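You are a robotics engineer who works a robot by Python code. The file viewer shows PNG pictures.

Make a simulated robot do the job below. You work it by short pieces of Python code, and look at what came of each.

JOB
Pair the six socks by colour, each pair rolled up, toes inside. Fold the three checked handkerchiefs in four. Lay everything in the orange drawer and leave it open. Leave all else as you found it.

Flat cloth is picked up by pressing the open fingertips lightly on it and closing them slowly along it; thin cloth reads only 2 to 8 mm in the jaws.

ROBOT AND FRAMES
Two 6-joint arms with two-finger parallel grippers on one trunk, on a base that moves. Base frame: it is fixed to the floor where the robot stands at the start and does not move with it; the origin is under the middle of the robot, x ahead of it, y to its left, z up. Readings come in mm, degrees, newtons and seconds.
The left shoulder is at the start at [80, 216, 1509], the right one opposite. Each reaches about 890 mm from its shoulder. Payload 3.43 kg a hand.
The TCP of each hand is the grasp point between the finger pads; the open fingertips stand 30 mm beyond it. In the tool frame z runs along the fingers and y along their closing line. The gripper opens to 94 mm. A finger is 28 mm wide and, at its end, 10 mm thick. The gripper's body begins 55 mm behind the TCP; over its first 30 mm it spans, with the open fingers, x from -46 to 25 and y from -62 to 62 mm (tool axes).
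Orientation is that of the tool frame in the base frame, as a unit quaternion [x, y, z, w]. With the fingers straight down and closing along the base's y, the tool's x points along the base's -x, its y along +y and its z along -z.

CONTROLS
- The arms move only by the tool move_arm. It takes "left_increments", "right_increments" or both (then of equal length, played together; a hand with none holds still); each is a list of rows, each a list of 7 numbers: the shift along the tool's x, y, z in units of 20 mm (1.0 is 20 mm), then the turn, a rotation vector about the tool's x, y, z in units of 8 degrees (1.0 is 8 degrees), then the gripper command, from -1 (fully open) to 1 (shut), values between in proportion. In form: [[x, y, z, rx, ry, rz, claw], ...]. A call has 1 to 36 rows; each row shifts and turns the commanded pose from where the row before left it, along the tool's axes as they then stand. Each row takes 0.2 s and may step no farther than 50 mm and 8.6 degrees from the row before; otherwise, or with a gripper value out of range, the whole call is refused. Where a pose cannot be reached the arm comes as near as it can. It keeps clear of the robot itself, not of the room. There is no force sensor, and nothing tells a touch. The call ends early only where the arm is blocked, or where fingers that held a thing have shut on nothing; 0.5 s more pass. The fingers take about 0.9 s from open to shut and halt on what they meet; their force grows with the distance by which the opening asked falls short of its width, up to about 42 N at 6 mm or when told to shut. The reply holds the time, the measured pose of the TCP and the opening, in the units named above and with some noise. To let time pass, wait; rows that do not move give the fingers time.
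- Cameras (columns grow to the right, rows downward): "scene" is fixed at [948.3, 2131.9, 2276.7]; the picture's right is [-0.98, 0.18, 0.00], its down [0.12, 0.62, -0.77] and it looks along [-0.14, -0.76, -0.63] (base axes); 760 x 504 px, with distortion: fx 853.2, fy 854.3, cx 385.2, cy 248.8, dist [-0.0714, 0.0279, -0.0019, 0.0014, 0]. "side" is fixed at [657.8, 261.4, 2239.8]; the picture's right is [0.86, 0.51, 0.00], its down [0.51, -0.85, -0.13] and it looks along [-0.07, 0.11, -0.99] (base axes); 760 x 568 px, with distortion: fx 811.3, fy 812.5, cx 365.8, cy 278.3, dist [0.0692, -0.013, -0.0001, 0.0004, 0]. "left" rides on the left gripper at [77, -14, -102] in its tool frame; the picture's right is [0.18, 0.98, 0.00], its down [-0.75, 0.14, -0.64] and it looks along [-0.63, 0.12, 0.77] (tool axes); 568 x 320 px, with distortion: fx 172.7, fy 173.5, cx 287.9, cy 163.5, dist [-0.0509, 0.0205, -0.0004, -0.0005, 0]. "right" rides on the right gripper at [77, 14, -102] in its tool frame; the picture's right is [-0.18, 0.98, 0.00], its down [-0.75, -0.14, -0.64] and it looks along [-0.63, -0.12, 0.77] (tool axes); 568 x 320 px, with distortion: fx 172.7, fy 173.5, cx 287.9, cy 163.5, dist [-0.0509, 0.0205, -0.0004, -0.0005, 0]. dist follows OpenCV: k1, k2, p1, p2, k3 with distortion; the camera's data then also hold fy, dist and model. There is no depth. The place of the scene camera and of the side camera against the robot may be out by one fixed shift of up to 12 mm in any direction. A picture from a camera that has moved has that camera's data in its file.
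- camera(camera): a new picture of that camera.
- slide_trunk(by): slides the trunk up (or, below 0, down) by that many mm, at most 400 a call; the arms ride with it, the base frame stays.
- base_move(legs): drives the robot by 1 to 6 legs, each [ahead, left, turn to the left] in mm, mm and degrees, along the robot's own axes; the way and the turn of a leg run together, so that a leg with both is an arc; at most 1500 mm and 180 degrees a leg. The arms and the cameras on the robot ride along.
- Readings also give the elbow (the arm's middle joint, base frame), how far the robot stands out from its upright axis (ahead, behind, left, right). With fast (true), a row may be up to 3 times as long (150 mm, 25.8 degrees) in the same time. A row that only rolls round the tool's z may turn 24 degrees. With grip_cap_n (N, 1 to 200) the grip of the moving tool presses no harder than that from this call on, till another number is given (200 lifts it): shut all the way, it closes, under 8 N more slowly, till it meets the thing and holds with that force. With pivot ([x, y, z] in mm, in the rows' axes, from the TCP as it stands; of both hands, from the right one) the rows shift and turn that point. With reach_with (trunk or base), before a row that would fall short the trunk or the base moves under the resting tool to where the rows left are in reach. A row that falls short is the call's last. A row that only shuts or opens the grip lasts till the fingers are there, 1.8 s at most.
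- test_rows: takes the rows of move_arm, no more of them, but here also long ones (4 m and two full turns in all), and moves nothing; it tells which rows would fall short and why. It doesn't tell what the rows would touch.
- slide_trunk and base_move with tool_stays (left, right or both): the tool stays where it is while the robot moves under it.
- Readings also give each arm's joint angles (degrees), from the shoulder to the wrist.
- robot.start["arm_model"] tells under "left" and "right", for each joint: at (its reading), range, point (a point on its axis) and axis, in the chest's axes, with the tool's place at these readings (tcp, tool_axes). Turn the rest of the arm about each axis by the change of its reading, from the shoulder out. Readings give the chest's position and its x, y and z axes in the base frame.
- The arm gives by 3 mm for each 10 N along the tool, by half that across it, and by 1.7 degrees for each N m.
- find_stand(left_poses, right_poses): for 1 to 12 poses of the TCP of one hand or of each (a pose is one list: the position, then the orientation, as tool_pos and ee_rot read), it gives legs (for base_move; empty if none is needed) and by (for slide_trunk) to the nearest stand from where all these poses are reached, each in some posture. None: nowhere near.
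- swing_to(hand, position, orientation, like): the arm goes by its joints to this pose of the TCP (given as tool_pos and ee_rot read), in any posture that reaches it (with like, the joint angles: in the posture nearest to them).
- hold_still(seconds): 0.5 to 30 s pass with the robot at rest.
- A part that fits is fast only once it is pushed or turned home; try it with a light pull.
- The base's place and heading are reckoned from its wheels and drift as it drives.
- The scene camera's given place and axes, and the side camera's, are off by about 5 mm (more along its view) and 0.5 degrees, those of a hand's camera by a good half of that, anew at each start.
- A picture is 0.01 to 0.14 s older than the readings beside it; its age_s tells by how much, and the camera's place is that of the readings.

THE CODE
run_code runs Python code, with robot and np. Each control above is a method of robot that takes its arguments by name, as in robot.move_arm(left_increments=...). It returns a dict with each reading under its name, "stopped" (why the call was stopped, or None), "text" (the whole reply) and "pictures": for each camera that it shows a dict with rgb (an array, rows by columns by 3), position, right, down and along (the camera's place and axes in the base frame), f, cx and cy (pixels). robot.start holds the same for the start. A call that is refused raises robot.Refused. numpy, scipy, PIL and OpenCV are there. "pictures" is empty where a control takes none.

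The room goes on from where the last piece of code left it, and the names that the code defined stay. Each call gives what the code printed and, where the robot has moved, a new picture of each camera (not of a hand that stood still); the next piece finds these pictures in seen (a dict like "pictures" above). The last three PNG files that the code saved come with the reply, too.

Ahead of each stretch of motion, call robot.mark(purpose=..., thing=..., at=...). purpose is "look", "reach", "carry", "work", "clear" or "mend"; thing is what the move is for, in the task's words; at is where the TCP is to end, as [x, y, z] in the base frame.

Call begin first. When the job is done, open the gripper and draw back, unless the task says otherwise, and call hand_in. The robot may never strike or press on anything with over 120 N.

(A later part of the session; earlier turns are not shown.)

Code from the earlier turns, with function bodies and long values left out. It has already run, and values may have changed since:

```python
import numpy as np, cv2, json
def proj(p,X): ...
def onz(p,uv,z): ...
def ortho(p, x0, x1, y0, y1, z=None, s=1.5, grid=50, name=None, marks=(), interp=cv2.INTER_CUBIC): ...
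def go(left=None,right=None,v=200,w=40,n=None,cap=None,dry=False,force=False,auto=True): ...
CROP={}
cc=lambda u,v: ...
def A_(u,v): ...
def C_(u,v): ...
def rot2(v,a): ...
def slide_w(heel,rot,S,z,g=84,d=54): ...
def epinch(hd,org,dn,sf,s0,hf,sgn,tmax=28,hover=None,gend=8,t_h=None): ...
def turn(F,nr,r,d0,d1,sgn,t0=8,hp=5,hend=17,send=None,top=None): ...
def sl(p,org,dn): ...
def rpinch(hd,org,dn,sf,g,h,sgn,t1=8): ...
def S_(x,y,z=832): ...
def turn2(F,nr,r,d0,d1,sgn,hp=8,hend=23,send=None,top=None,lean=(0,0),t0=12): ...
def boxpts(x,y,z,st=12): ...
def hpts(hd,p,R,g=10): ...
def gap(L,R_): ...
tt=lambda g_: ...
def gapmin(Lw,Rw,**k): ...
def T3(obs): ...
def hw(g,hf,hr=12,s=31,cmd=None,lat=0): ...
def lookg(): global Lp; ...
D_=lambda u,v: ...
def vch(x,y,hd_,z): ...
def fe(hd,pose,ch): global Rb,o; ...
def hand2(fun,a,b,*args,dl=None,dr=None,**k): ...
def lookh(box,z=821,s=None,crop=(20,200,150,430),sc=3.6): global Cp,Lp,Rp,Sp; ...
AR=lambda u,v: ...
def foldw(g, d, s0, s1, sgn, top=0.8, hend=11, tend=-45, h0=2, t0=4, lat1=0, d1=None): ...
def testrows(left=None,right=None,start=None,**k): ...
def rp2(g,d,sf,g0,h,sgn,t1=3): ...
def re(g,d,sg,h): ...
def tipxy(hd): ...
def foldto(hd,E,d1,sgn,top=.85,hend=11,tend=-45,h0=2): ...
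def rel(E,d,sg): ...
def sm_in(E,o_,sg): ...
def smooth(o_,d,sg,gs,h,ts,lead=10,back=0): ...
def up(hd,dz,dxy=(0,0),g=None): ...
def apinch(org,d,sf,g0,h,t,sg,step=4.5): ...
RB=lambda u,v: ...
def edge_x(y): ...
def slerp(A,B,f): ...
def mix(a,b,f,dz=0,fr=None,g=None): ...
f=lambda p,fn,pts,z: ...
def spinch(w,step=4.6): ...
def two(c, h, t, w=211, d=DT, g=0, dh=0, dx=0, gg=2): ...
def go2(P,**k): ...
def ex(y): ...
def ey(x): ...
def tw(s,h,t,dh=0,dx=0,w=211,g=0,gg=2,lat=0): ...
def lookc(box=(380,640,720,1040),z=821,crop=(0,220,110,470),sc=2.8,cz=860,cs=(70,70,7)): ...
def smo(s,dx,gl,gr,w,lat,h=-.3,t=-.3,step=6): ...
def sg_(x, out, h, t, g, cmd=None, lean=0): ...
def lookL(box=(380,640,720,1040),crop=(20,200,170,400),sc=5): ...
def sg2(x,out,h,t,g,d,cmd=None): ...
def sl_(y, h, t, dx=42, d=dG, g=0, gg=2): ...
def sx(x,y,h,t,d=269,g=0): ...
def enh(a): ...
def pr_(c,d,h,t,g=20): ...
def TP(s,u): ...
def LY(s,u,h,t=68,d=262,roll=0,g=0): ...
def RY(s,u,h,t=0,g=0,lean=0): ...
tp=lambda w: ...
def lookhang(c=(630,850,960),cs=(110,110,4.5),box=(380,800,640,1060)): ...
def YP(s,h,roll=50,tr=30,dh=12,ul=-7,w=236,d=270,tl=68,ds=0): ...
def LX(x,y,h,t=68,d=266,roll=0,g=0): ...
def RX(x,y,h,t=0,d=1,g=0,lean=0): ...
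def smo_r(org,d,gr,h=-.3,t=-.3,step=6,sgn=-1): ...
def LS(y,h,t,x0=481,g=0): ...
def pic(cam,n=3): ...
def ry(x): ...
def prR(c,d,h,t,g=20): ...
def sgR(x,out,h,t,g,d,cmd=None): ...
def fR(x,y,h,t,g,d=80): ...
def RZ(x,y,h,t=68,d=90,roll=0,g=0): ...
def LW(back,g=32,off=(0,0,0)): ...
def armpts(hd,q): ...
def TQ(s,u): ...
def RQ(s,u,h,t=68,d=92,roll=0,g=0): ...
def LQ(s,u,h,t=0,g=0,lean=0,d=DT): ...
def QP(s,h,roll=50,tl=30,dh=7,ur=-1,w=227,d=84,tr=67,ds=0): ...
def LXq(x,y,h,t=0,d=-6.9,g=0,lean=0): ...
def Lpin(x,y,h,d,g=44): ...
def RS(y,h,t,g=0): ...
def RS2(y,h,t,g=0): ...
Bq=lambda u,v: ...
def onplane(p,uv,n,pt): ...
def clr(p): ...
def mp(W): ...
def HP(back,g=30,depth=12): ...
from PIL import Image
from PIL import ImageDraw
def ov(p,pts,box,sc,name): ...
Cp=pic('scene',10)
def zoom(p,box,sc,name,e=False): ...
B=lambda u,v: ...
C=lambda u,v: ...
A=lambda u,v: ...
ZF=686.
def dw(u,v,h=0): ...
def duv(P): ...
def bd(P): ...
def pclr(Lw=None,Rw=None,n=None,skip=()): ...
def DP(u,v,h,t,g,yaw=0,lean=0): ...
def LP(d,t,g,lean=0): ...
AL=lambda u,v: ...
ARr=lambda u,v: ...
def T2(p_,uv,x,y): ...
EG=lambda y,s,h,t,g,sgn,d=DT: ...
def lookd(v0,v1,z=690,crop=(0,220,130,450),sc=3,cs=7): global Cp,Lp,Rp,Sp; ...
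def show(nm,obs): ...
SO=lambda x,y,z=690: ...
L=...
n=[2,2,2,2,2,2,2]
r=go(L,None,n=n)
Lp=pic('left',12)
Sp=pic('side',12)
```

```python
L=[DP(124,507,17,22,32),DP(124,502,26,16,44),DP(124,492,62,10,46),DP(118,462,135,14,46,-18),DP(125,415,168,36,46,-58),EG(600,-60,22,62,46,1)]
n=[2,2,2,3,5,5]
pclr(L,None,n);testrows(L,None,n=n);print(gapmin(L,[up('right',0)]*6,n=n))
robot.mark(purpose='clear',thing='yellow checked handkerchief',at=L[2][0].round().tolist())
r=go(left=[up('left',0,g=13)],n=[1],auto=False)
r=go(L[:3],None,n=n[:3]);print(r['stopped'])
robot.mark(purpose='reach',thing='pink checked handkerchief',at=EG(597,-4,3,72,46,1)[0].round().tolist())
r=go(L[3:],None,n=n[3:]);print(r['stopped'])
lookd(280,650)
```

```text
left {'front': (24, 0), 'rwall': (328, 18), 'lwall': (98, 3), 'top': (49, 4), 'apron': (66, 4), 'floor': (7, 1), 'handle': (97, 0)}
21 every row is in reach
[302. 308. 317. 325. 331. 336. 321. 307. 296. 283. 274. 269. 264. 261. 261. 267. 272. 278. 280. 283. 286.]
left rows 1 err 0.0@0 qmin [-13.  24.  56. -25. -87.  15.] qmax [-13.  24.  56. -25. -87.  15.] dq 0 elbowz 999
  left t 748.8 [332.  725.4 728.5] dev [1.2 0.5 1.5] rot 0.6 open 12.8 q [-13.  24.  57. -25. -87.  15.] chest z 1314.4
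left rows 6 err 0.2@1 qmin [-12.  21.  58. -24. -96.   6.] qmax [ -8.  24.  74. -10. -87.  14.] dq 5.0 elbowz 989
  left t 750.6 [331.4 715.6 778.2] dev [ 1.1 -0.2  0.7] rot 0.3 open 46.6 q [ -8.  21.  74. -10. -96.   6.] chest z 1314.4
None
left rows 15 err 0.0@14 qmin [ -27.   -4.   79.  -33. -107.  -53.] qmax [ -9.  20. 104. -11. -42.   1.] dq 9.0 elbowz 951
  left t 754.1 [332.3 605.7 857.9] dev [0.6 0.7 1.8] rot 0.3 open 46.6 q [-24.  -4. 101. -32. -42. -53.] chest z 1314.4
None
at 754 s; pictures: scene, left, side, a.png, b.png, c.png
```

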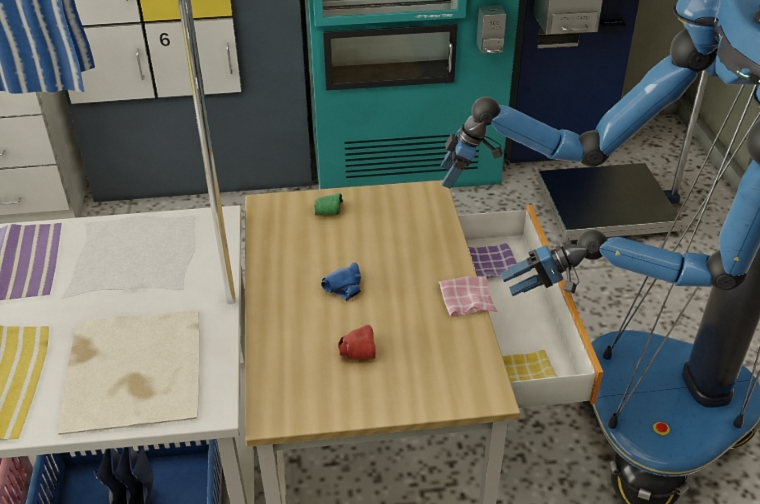

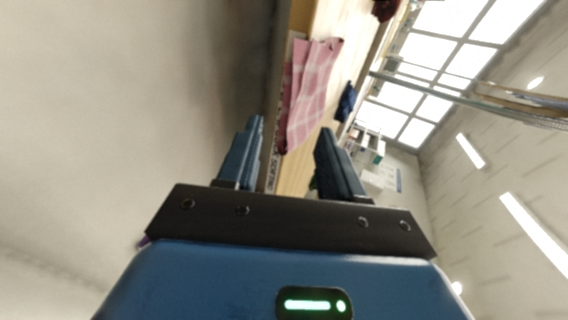

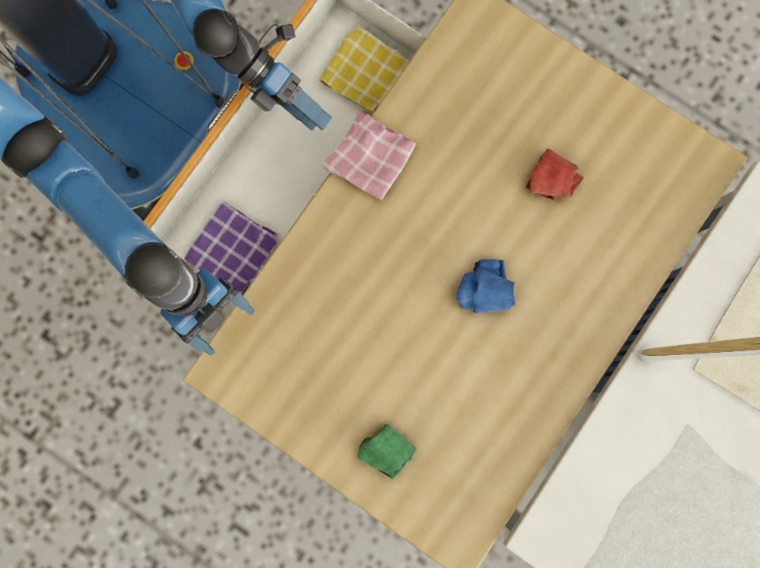

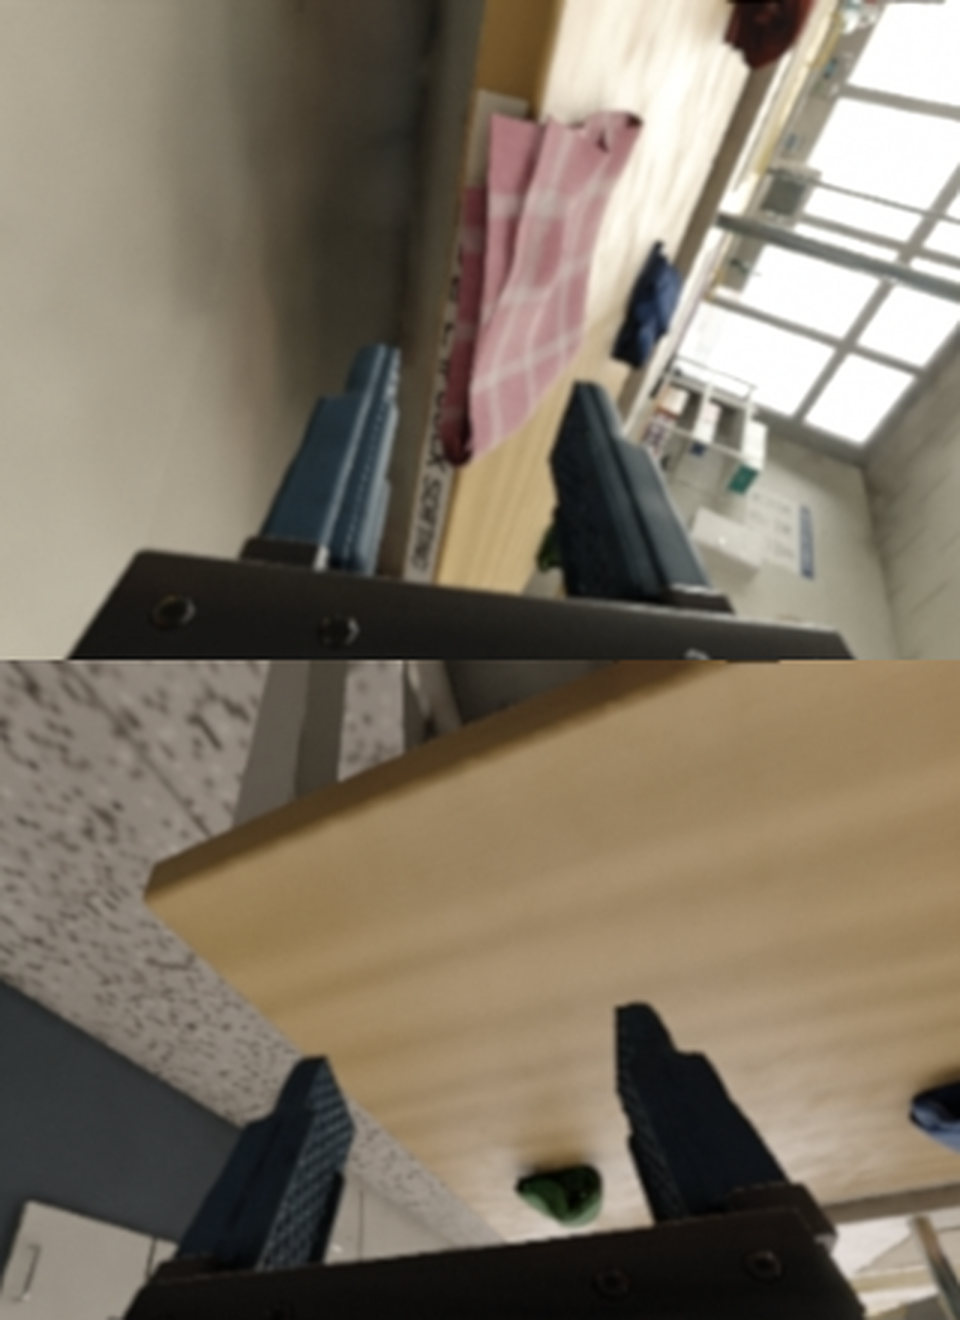

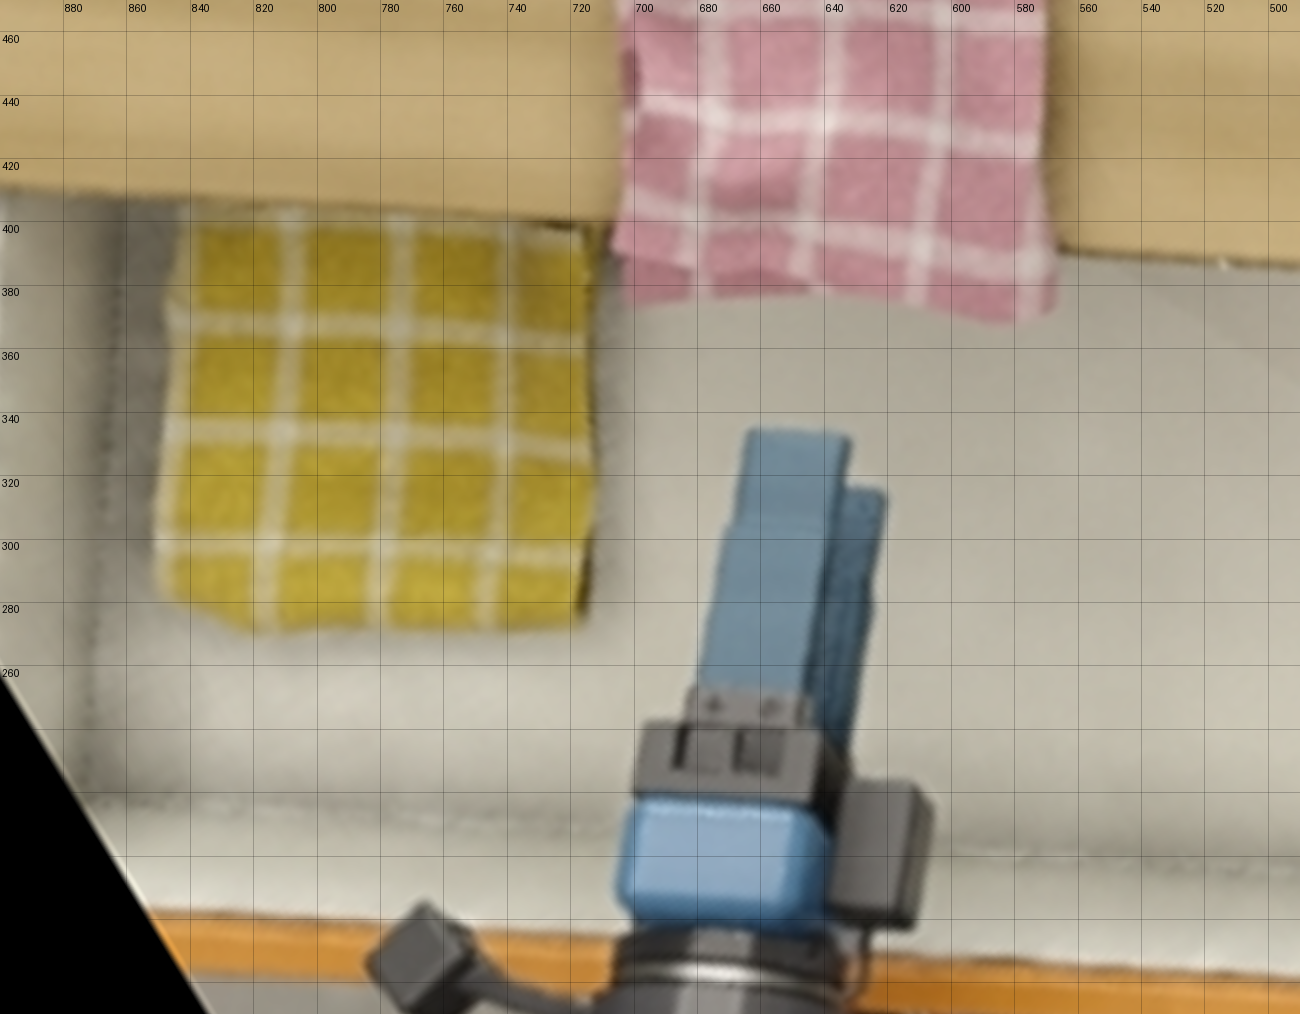

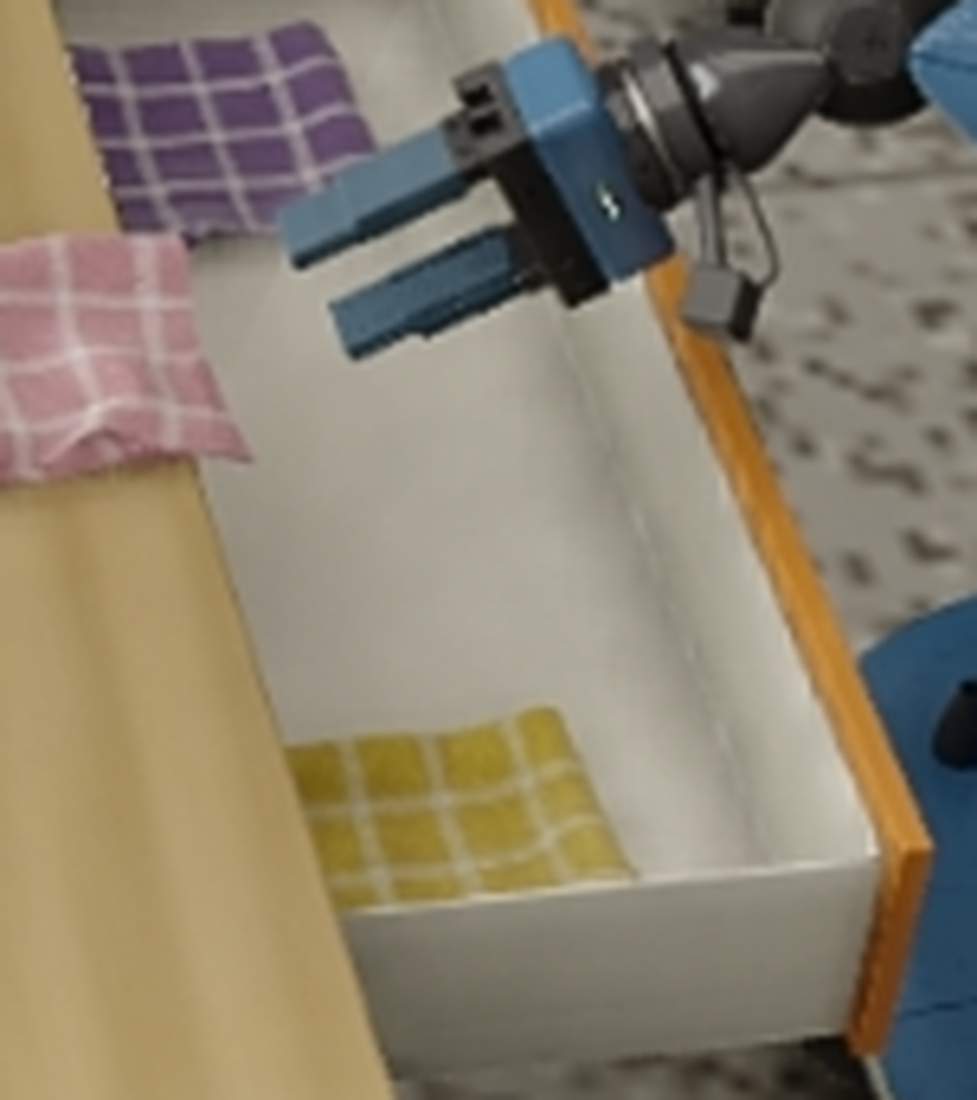

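```python
Lp=pic('left',12);Sp=pic('side',12)
def ovz(p,pts,box,sc,name,e=1):
    a,b,c,d=box;im=p['rgb'][a:b,c:d].astype(float);lo,hi=np.percentile(im,1),np.percentile(im,97);im=np.clip((im-lo)/(hi-lo),0,1)**e*255
    im=Image.fromarray(im.astype(np.uint8)).resize((int((d-c)*sc),int((b-a)*sc)),Image.BICUBIC);dr=ImageDraw.Draw(im)
    for q in np.atleast_2d(proj(p,np.array(pts,float))):
        x,y=(q[0]+.5-c)*sc,(q[1]+.5-a)*sc;dr.ellipse([x-3,y-3,x+3,y+3],outline=(0,255,0))
    im.save(name);CROP[name[0]]=(c,a,sc)
ovz(Lp,[[ex(y-6.3)+1.5,y,820] for y in range(500,720,20)],(20,170,255,355),8,'a.png',.8)
ortho(Sp,380,540,525,685,z=824,s=7,grid=10,name='b.png')
```

```text
at 754 s; pictures: a.png, b.png
```

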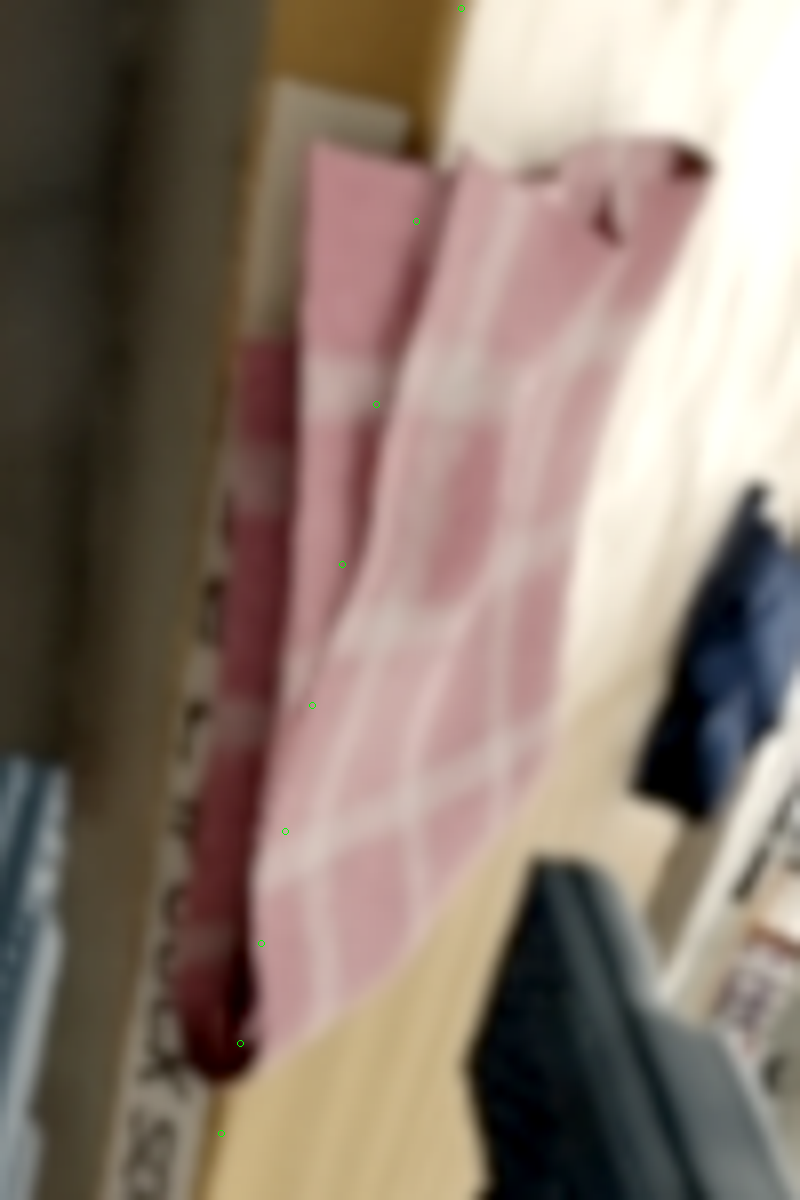

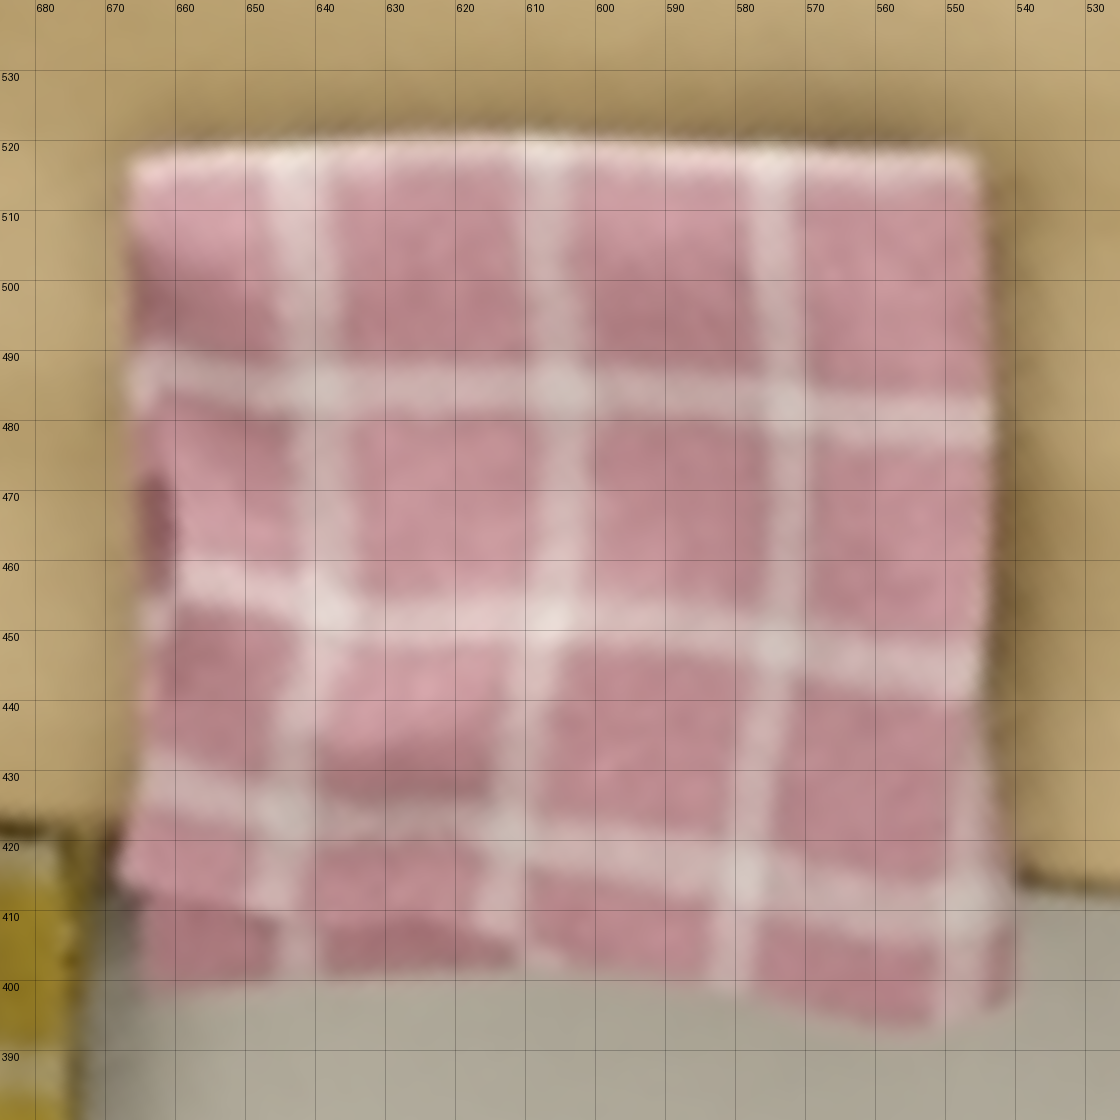

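```python
L=[EG(596,-30,6,70,48,1),EG(596,-2,3,72,48,1)]
robot.mark(purpose='reach',thing='pink checked handkerchief',at=L[-1][0].round().tolist())
r=go(L,None,n=[3,3],auto=False)
r=go(left=[up('left',0,g=0)],n=[1],auto=False)
Lp=pic('left',8);Sp=pic('side',8)
ovz(Lp,[[ex(y-6.3)+1.5,y,820] for y in range(500,720,20)],(20,170,255,355),8,'a.png',.8)
ortho(Sp,360,540,525,685,z=824,s=6,grid=10,name='b.png')
```

```text
left rows 6 err 0.2@4 qmin [-24.  -3.  82. -55. -38. -49.] qmax [-22.   4.  98. -37. -25. -31.] dq 7.0 elbowz 951
  left t 755.8 [388.6 598.  834. ] dev [1.2 0.2 1.7] rot 0.3 open 46.6 q [-22.   4.  82. -55. -26. -31.] chest z 1314.4
left rows 1 err 0.0@0 qmin [-22.   4.  82. -55. -25. -30.] qmax [-22.   4.  82. -55. -25. -30.] dq 0 elbowz 955
  left t 757.1 [388.9 598.6 834.7] dev [1.5 0.8 2.4] rot 0.5 open 3.1 q [-22.   4.  82. -55. -26. -31.] chest z 1314.4
at 757 s; pictures: scene, left, side, a.png, b.png
```

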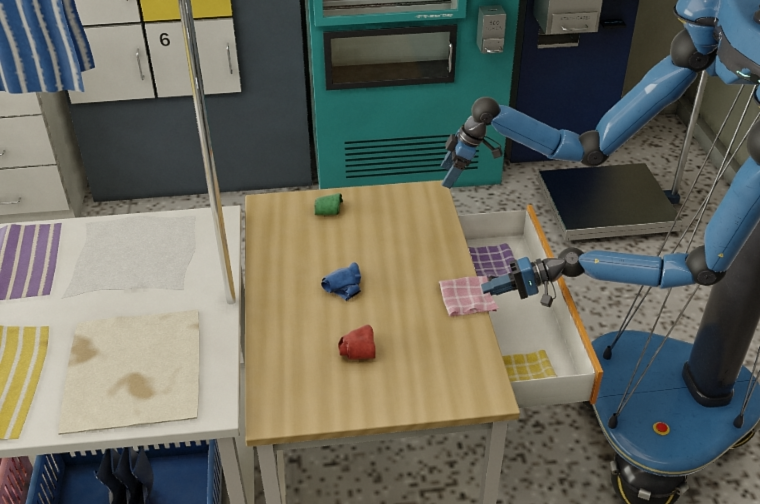

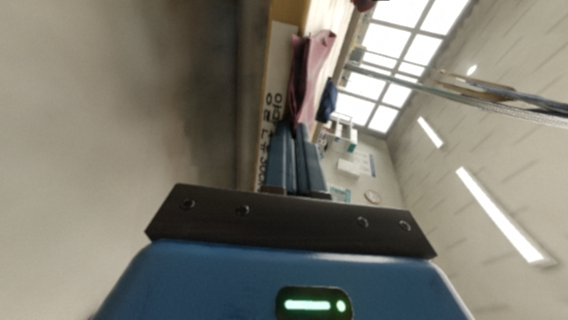

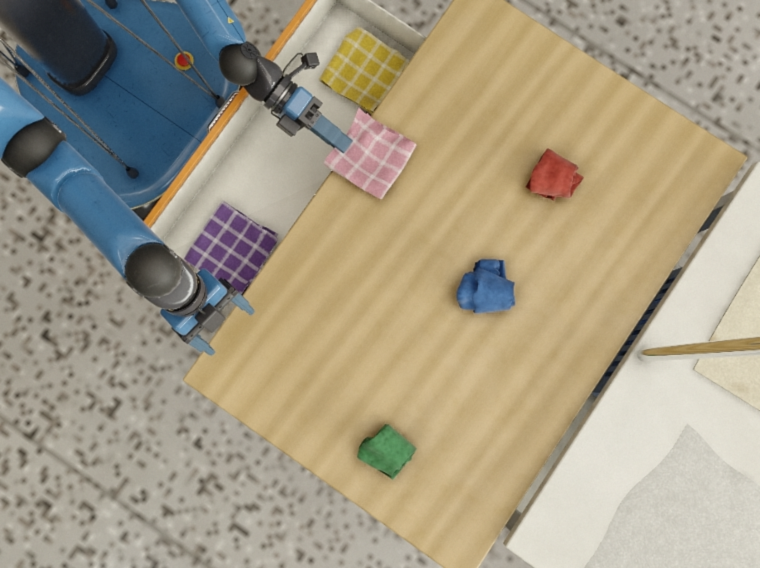

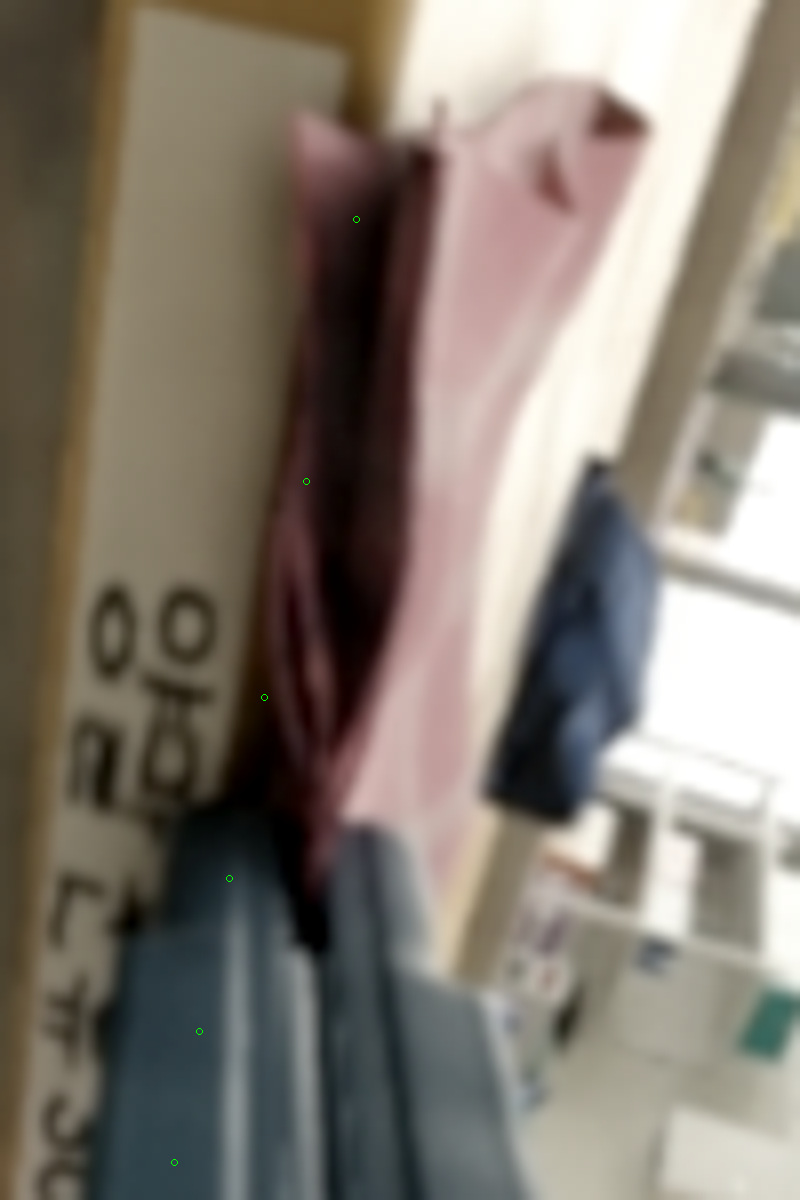

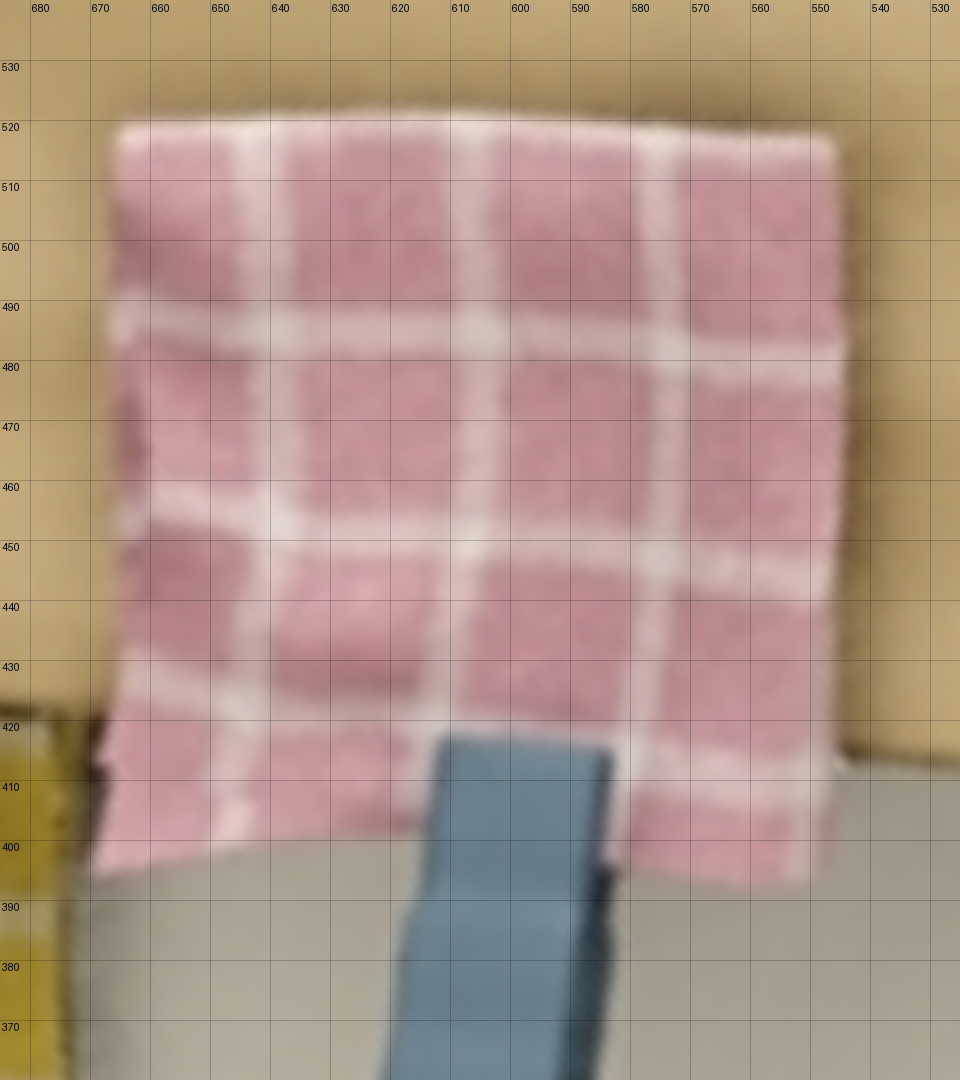

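```python
L=[EG(597,-20,26,64,0,1),EG(603,-52,62,45,0,1),DP(136,392,200,28,0,-80),DP(128,415,180,22,0,-38),DP(124,438,145,22,0,0)]
n=[2,3,3,5,5]
pclr(L,None,n);testrows(L,None,n=n);print(gapmin(L,[up('right',0)]*5,n=n))
robot.mark(purpose='carry',thing='pink checked handkerchief',at=DP(124,368,14,26,0)[0].round().tolist())
r=go(L,None,n=n);print(r['stopped'])
lookd(280,600)
```

```text
left {'front': (57, 0), 'rwall': (328, 0), 'lwall': (173, 0), 'top': (14, 0), 'apron': (38, 0), 'floor': (119, 0), 'handle': (121, 0)}
19 every row is in reach
[275. 273. 272. 271. 272. 274. 277. 280. 277. 267. 258. 251. 247. 245. 242. 237. 233. 231. 229.]
left rows 19 err 0.2@2 qmin [ -23.    2.   79.  -42. -111.  -70.] qmax [-19.  25. 109. -14. -31.  12.] dq 11.0 elbowz 954
  left t 761.4 [328.  656.2 860.2] dev [1.1 0.3 1.4] rot 0.3 open 3.1 q [ -19.   26.   80.  -22. -111.   12.] chest z 1314.4
None
at 762 s; pictures: scene, left, side, a.png, b.png, c.png
```

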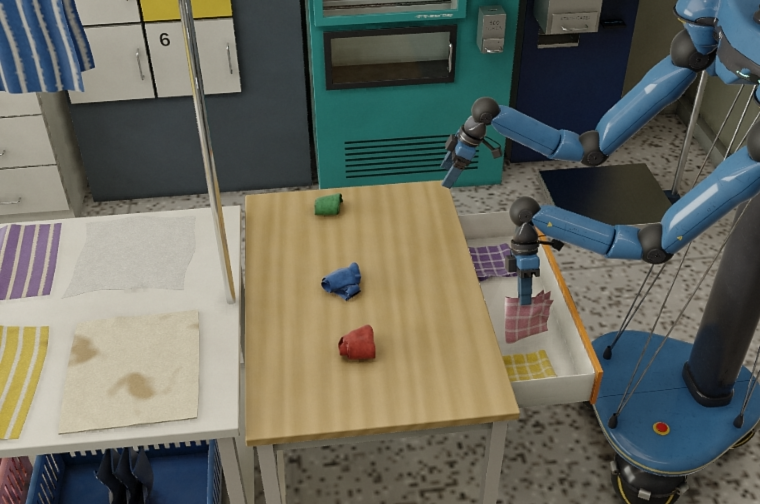

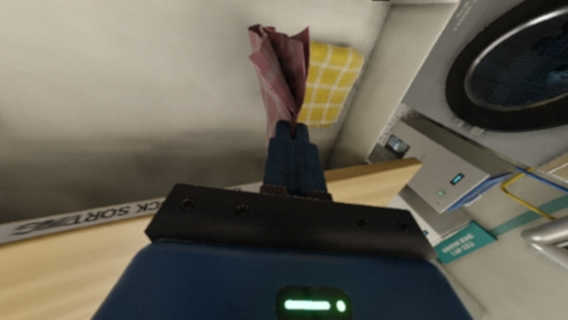

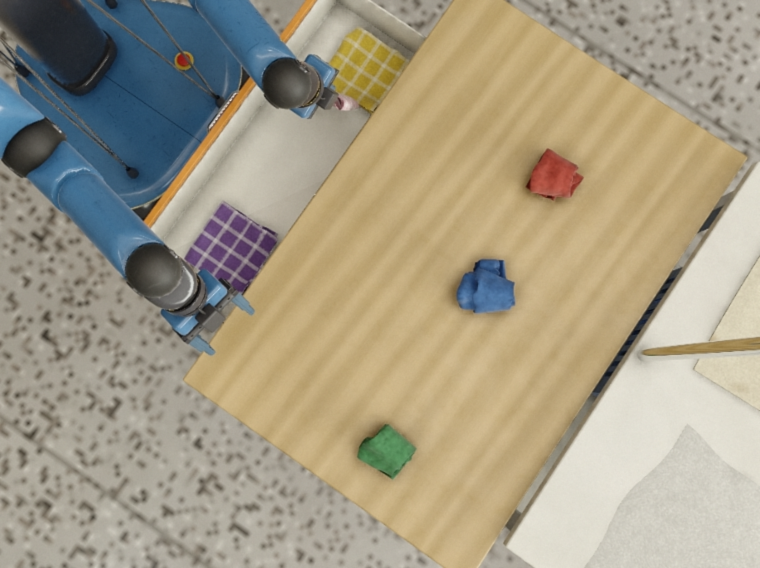

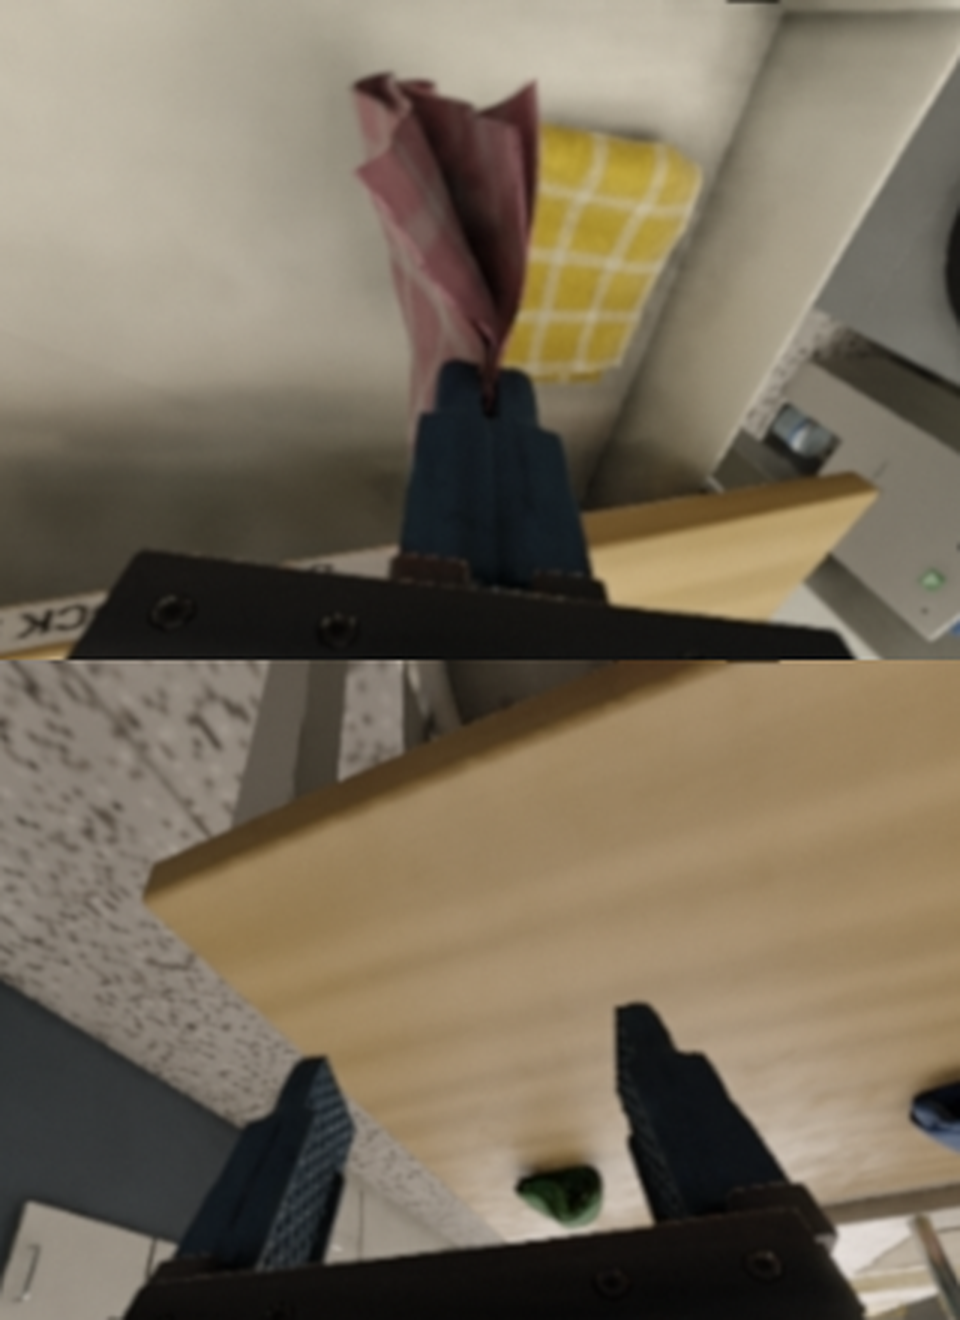

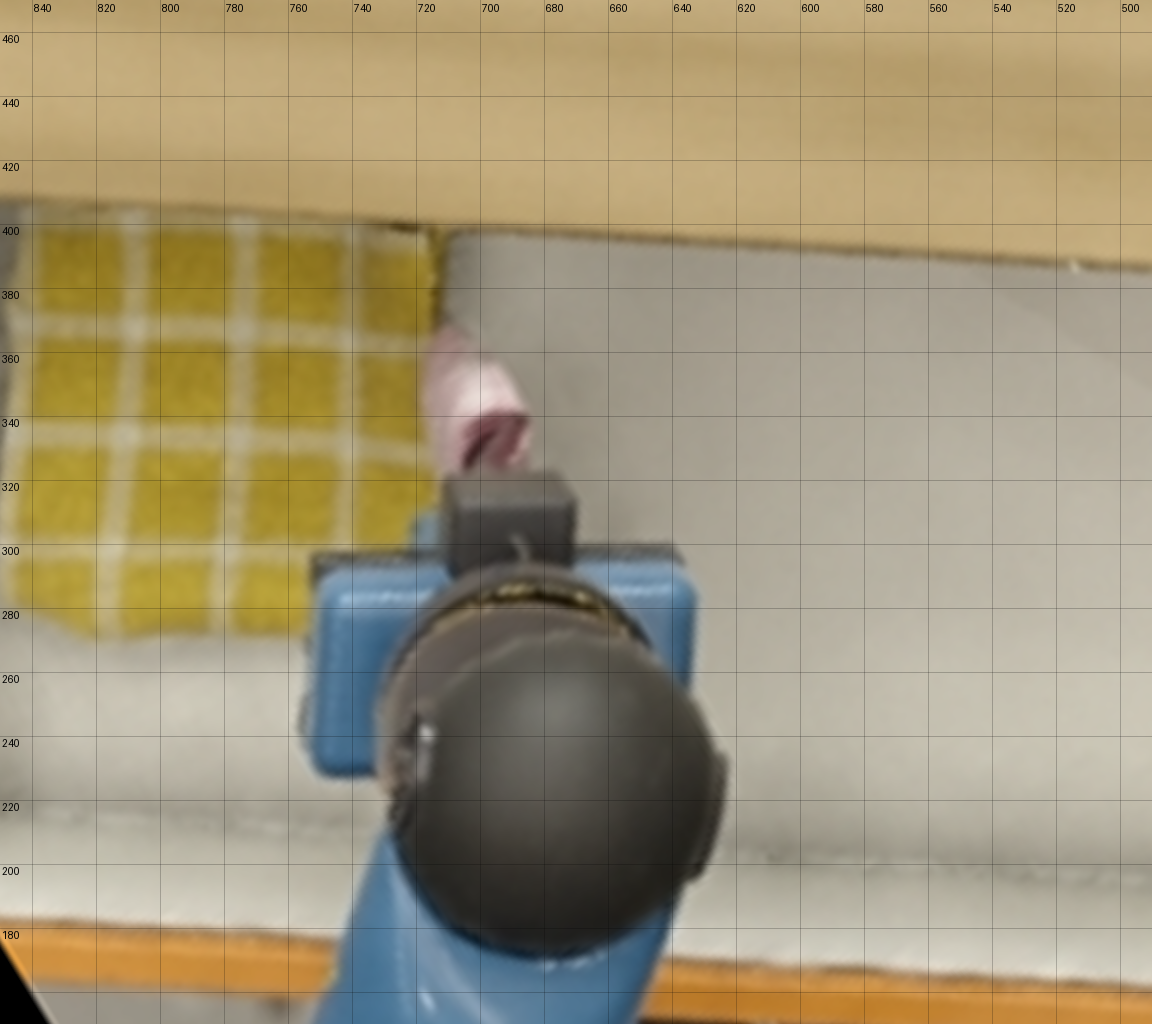

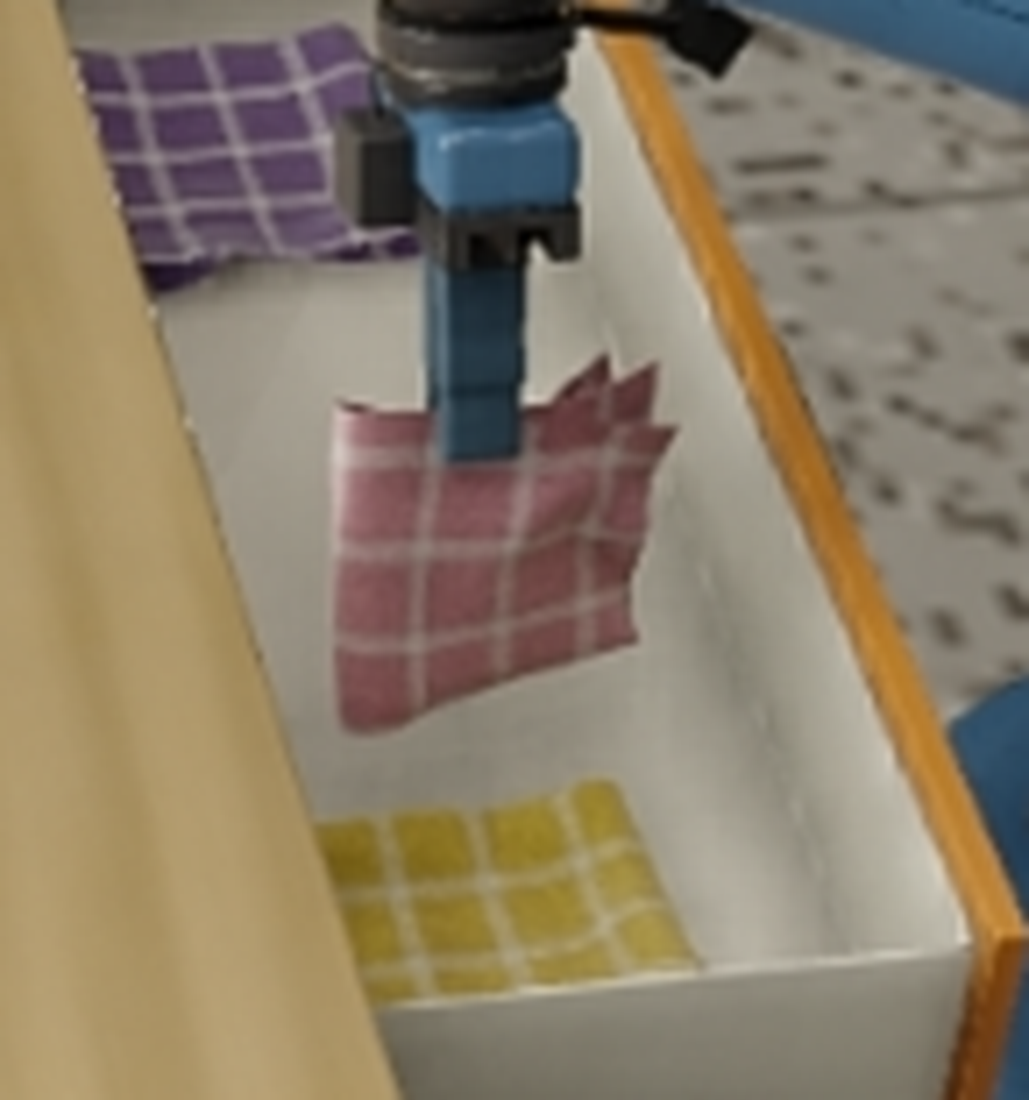

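```python
show('near bottom',[(Lp,A_(385,76)),(Cp,C_(638,640))])
show('far bottom',[SO(364,712),(Cp,C_(350,730))])
show('top layer corner',[(Lp,A_(536,80)),(Cp,C_(680,427))])
show('2nd corner',[(Lp,A_(356,88)),(Cp,C_(660,362))])
show('3rd corner',[(Lp,A_(357,172)),(Cp,C_(608,353))])
print(duv([[272,713,690],[398,713,690],[410,412,690],[240,408,690]]))
```

```text
near bottom [ 54. 436.  39.] [5.5 5.5]
far bottom [166. 473.  45.] [0.8 0.8]
top layer corner [ 48. 437. 145.] [2.1 2.1]
2nd corner [ 51. 403. 146.] [6.8 6.8]
3rd corner [ 67. 402. 151.] [3.3 3.3]
[[ 65.9 480.6   4. ]
 [191.7 487.8   4. ]
 [221.  188.    4. ]
 [ 51.6 174.3   4. ]]
at 762 s; pictures: none, as the robot has not moved
```

```python
L=[DP(136,451,112,22,0,-15),DP(138,440,99,27,0,-14),DP(139,420,85,35,0,-10),DP(140,400,66,44,0,-6),DP(140,384,46,48,0,-2),DP(140,373,28,42,0,0),DP(140,367,15,34,0,0)]
n=[3,2,2,2,2,2,2]
pclr(L,None,n);testrows(L,None,n=n);print(gapmin(L,[up('right',0)]*7,n=n))
r=go(L,None,n=n);print(r['stopped'])
lookd(280,600)
```

```text
left {'front': (34, 9), 'rwall': (181, 10), 'lwall': (169, 2), 'top': (33, 13), 'apron': (50, 13), 'floor': (8, 14), 'handle': (78, 13)}
15 every row is in reach
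[233. 240. 246. 234. 218. 197. 176. 154. 141. 136. 135. 137. 140. 144. 149.]
left extra lean max 13.5 end 7.5
left rows 15 err 0.1@8 qmin [ -33.   22.   19.  -44. -108.   -2.] qmax [-18.  43.  80. -22. -77.  51.] dq 14.0 elbowz 993
  left t 765.6 [336.6 580.2 728.1] dev [1.3 0.5 1.8] rot 0.4 open 3.1 q [-30.  41.  26. -31. -80.  41.] chest z 1311.3
None
at 766 s; pictures: scene, left, side, a.png, b.png, c.png
```

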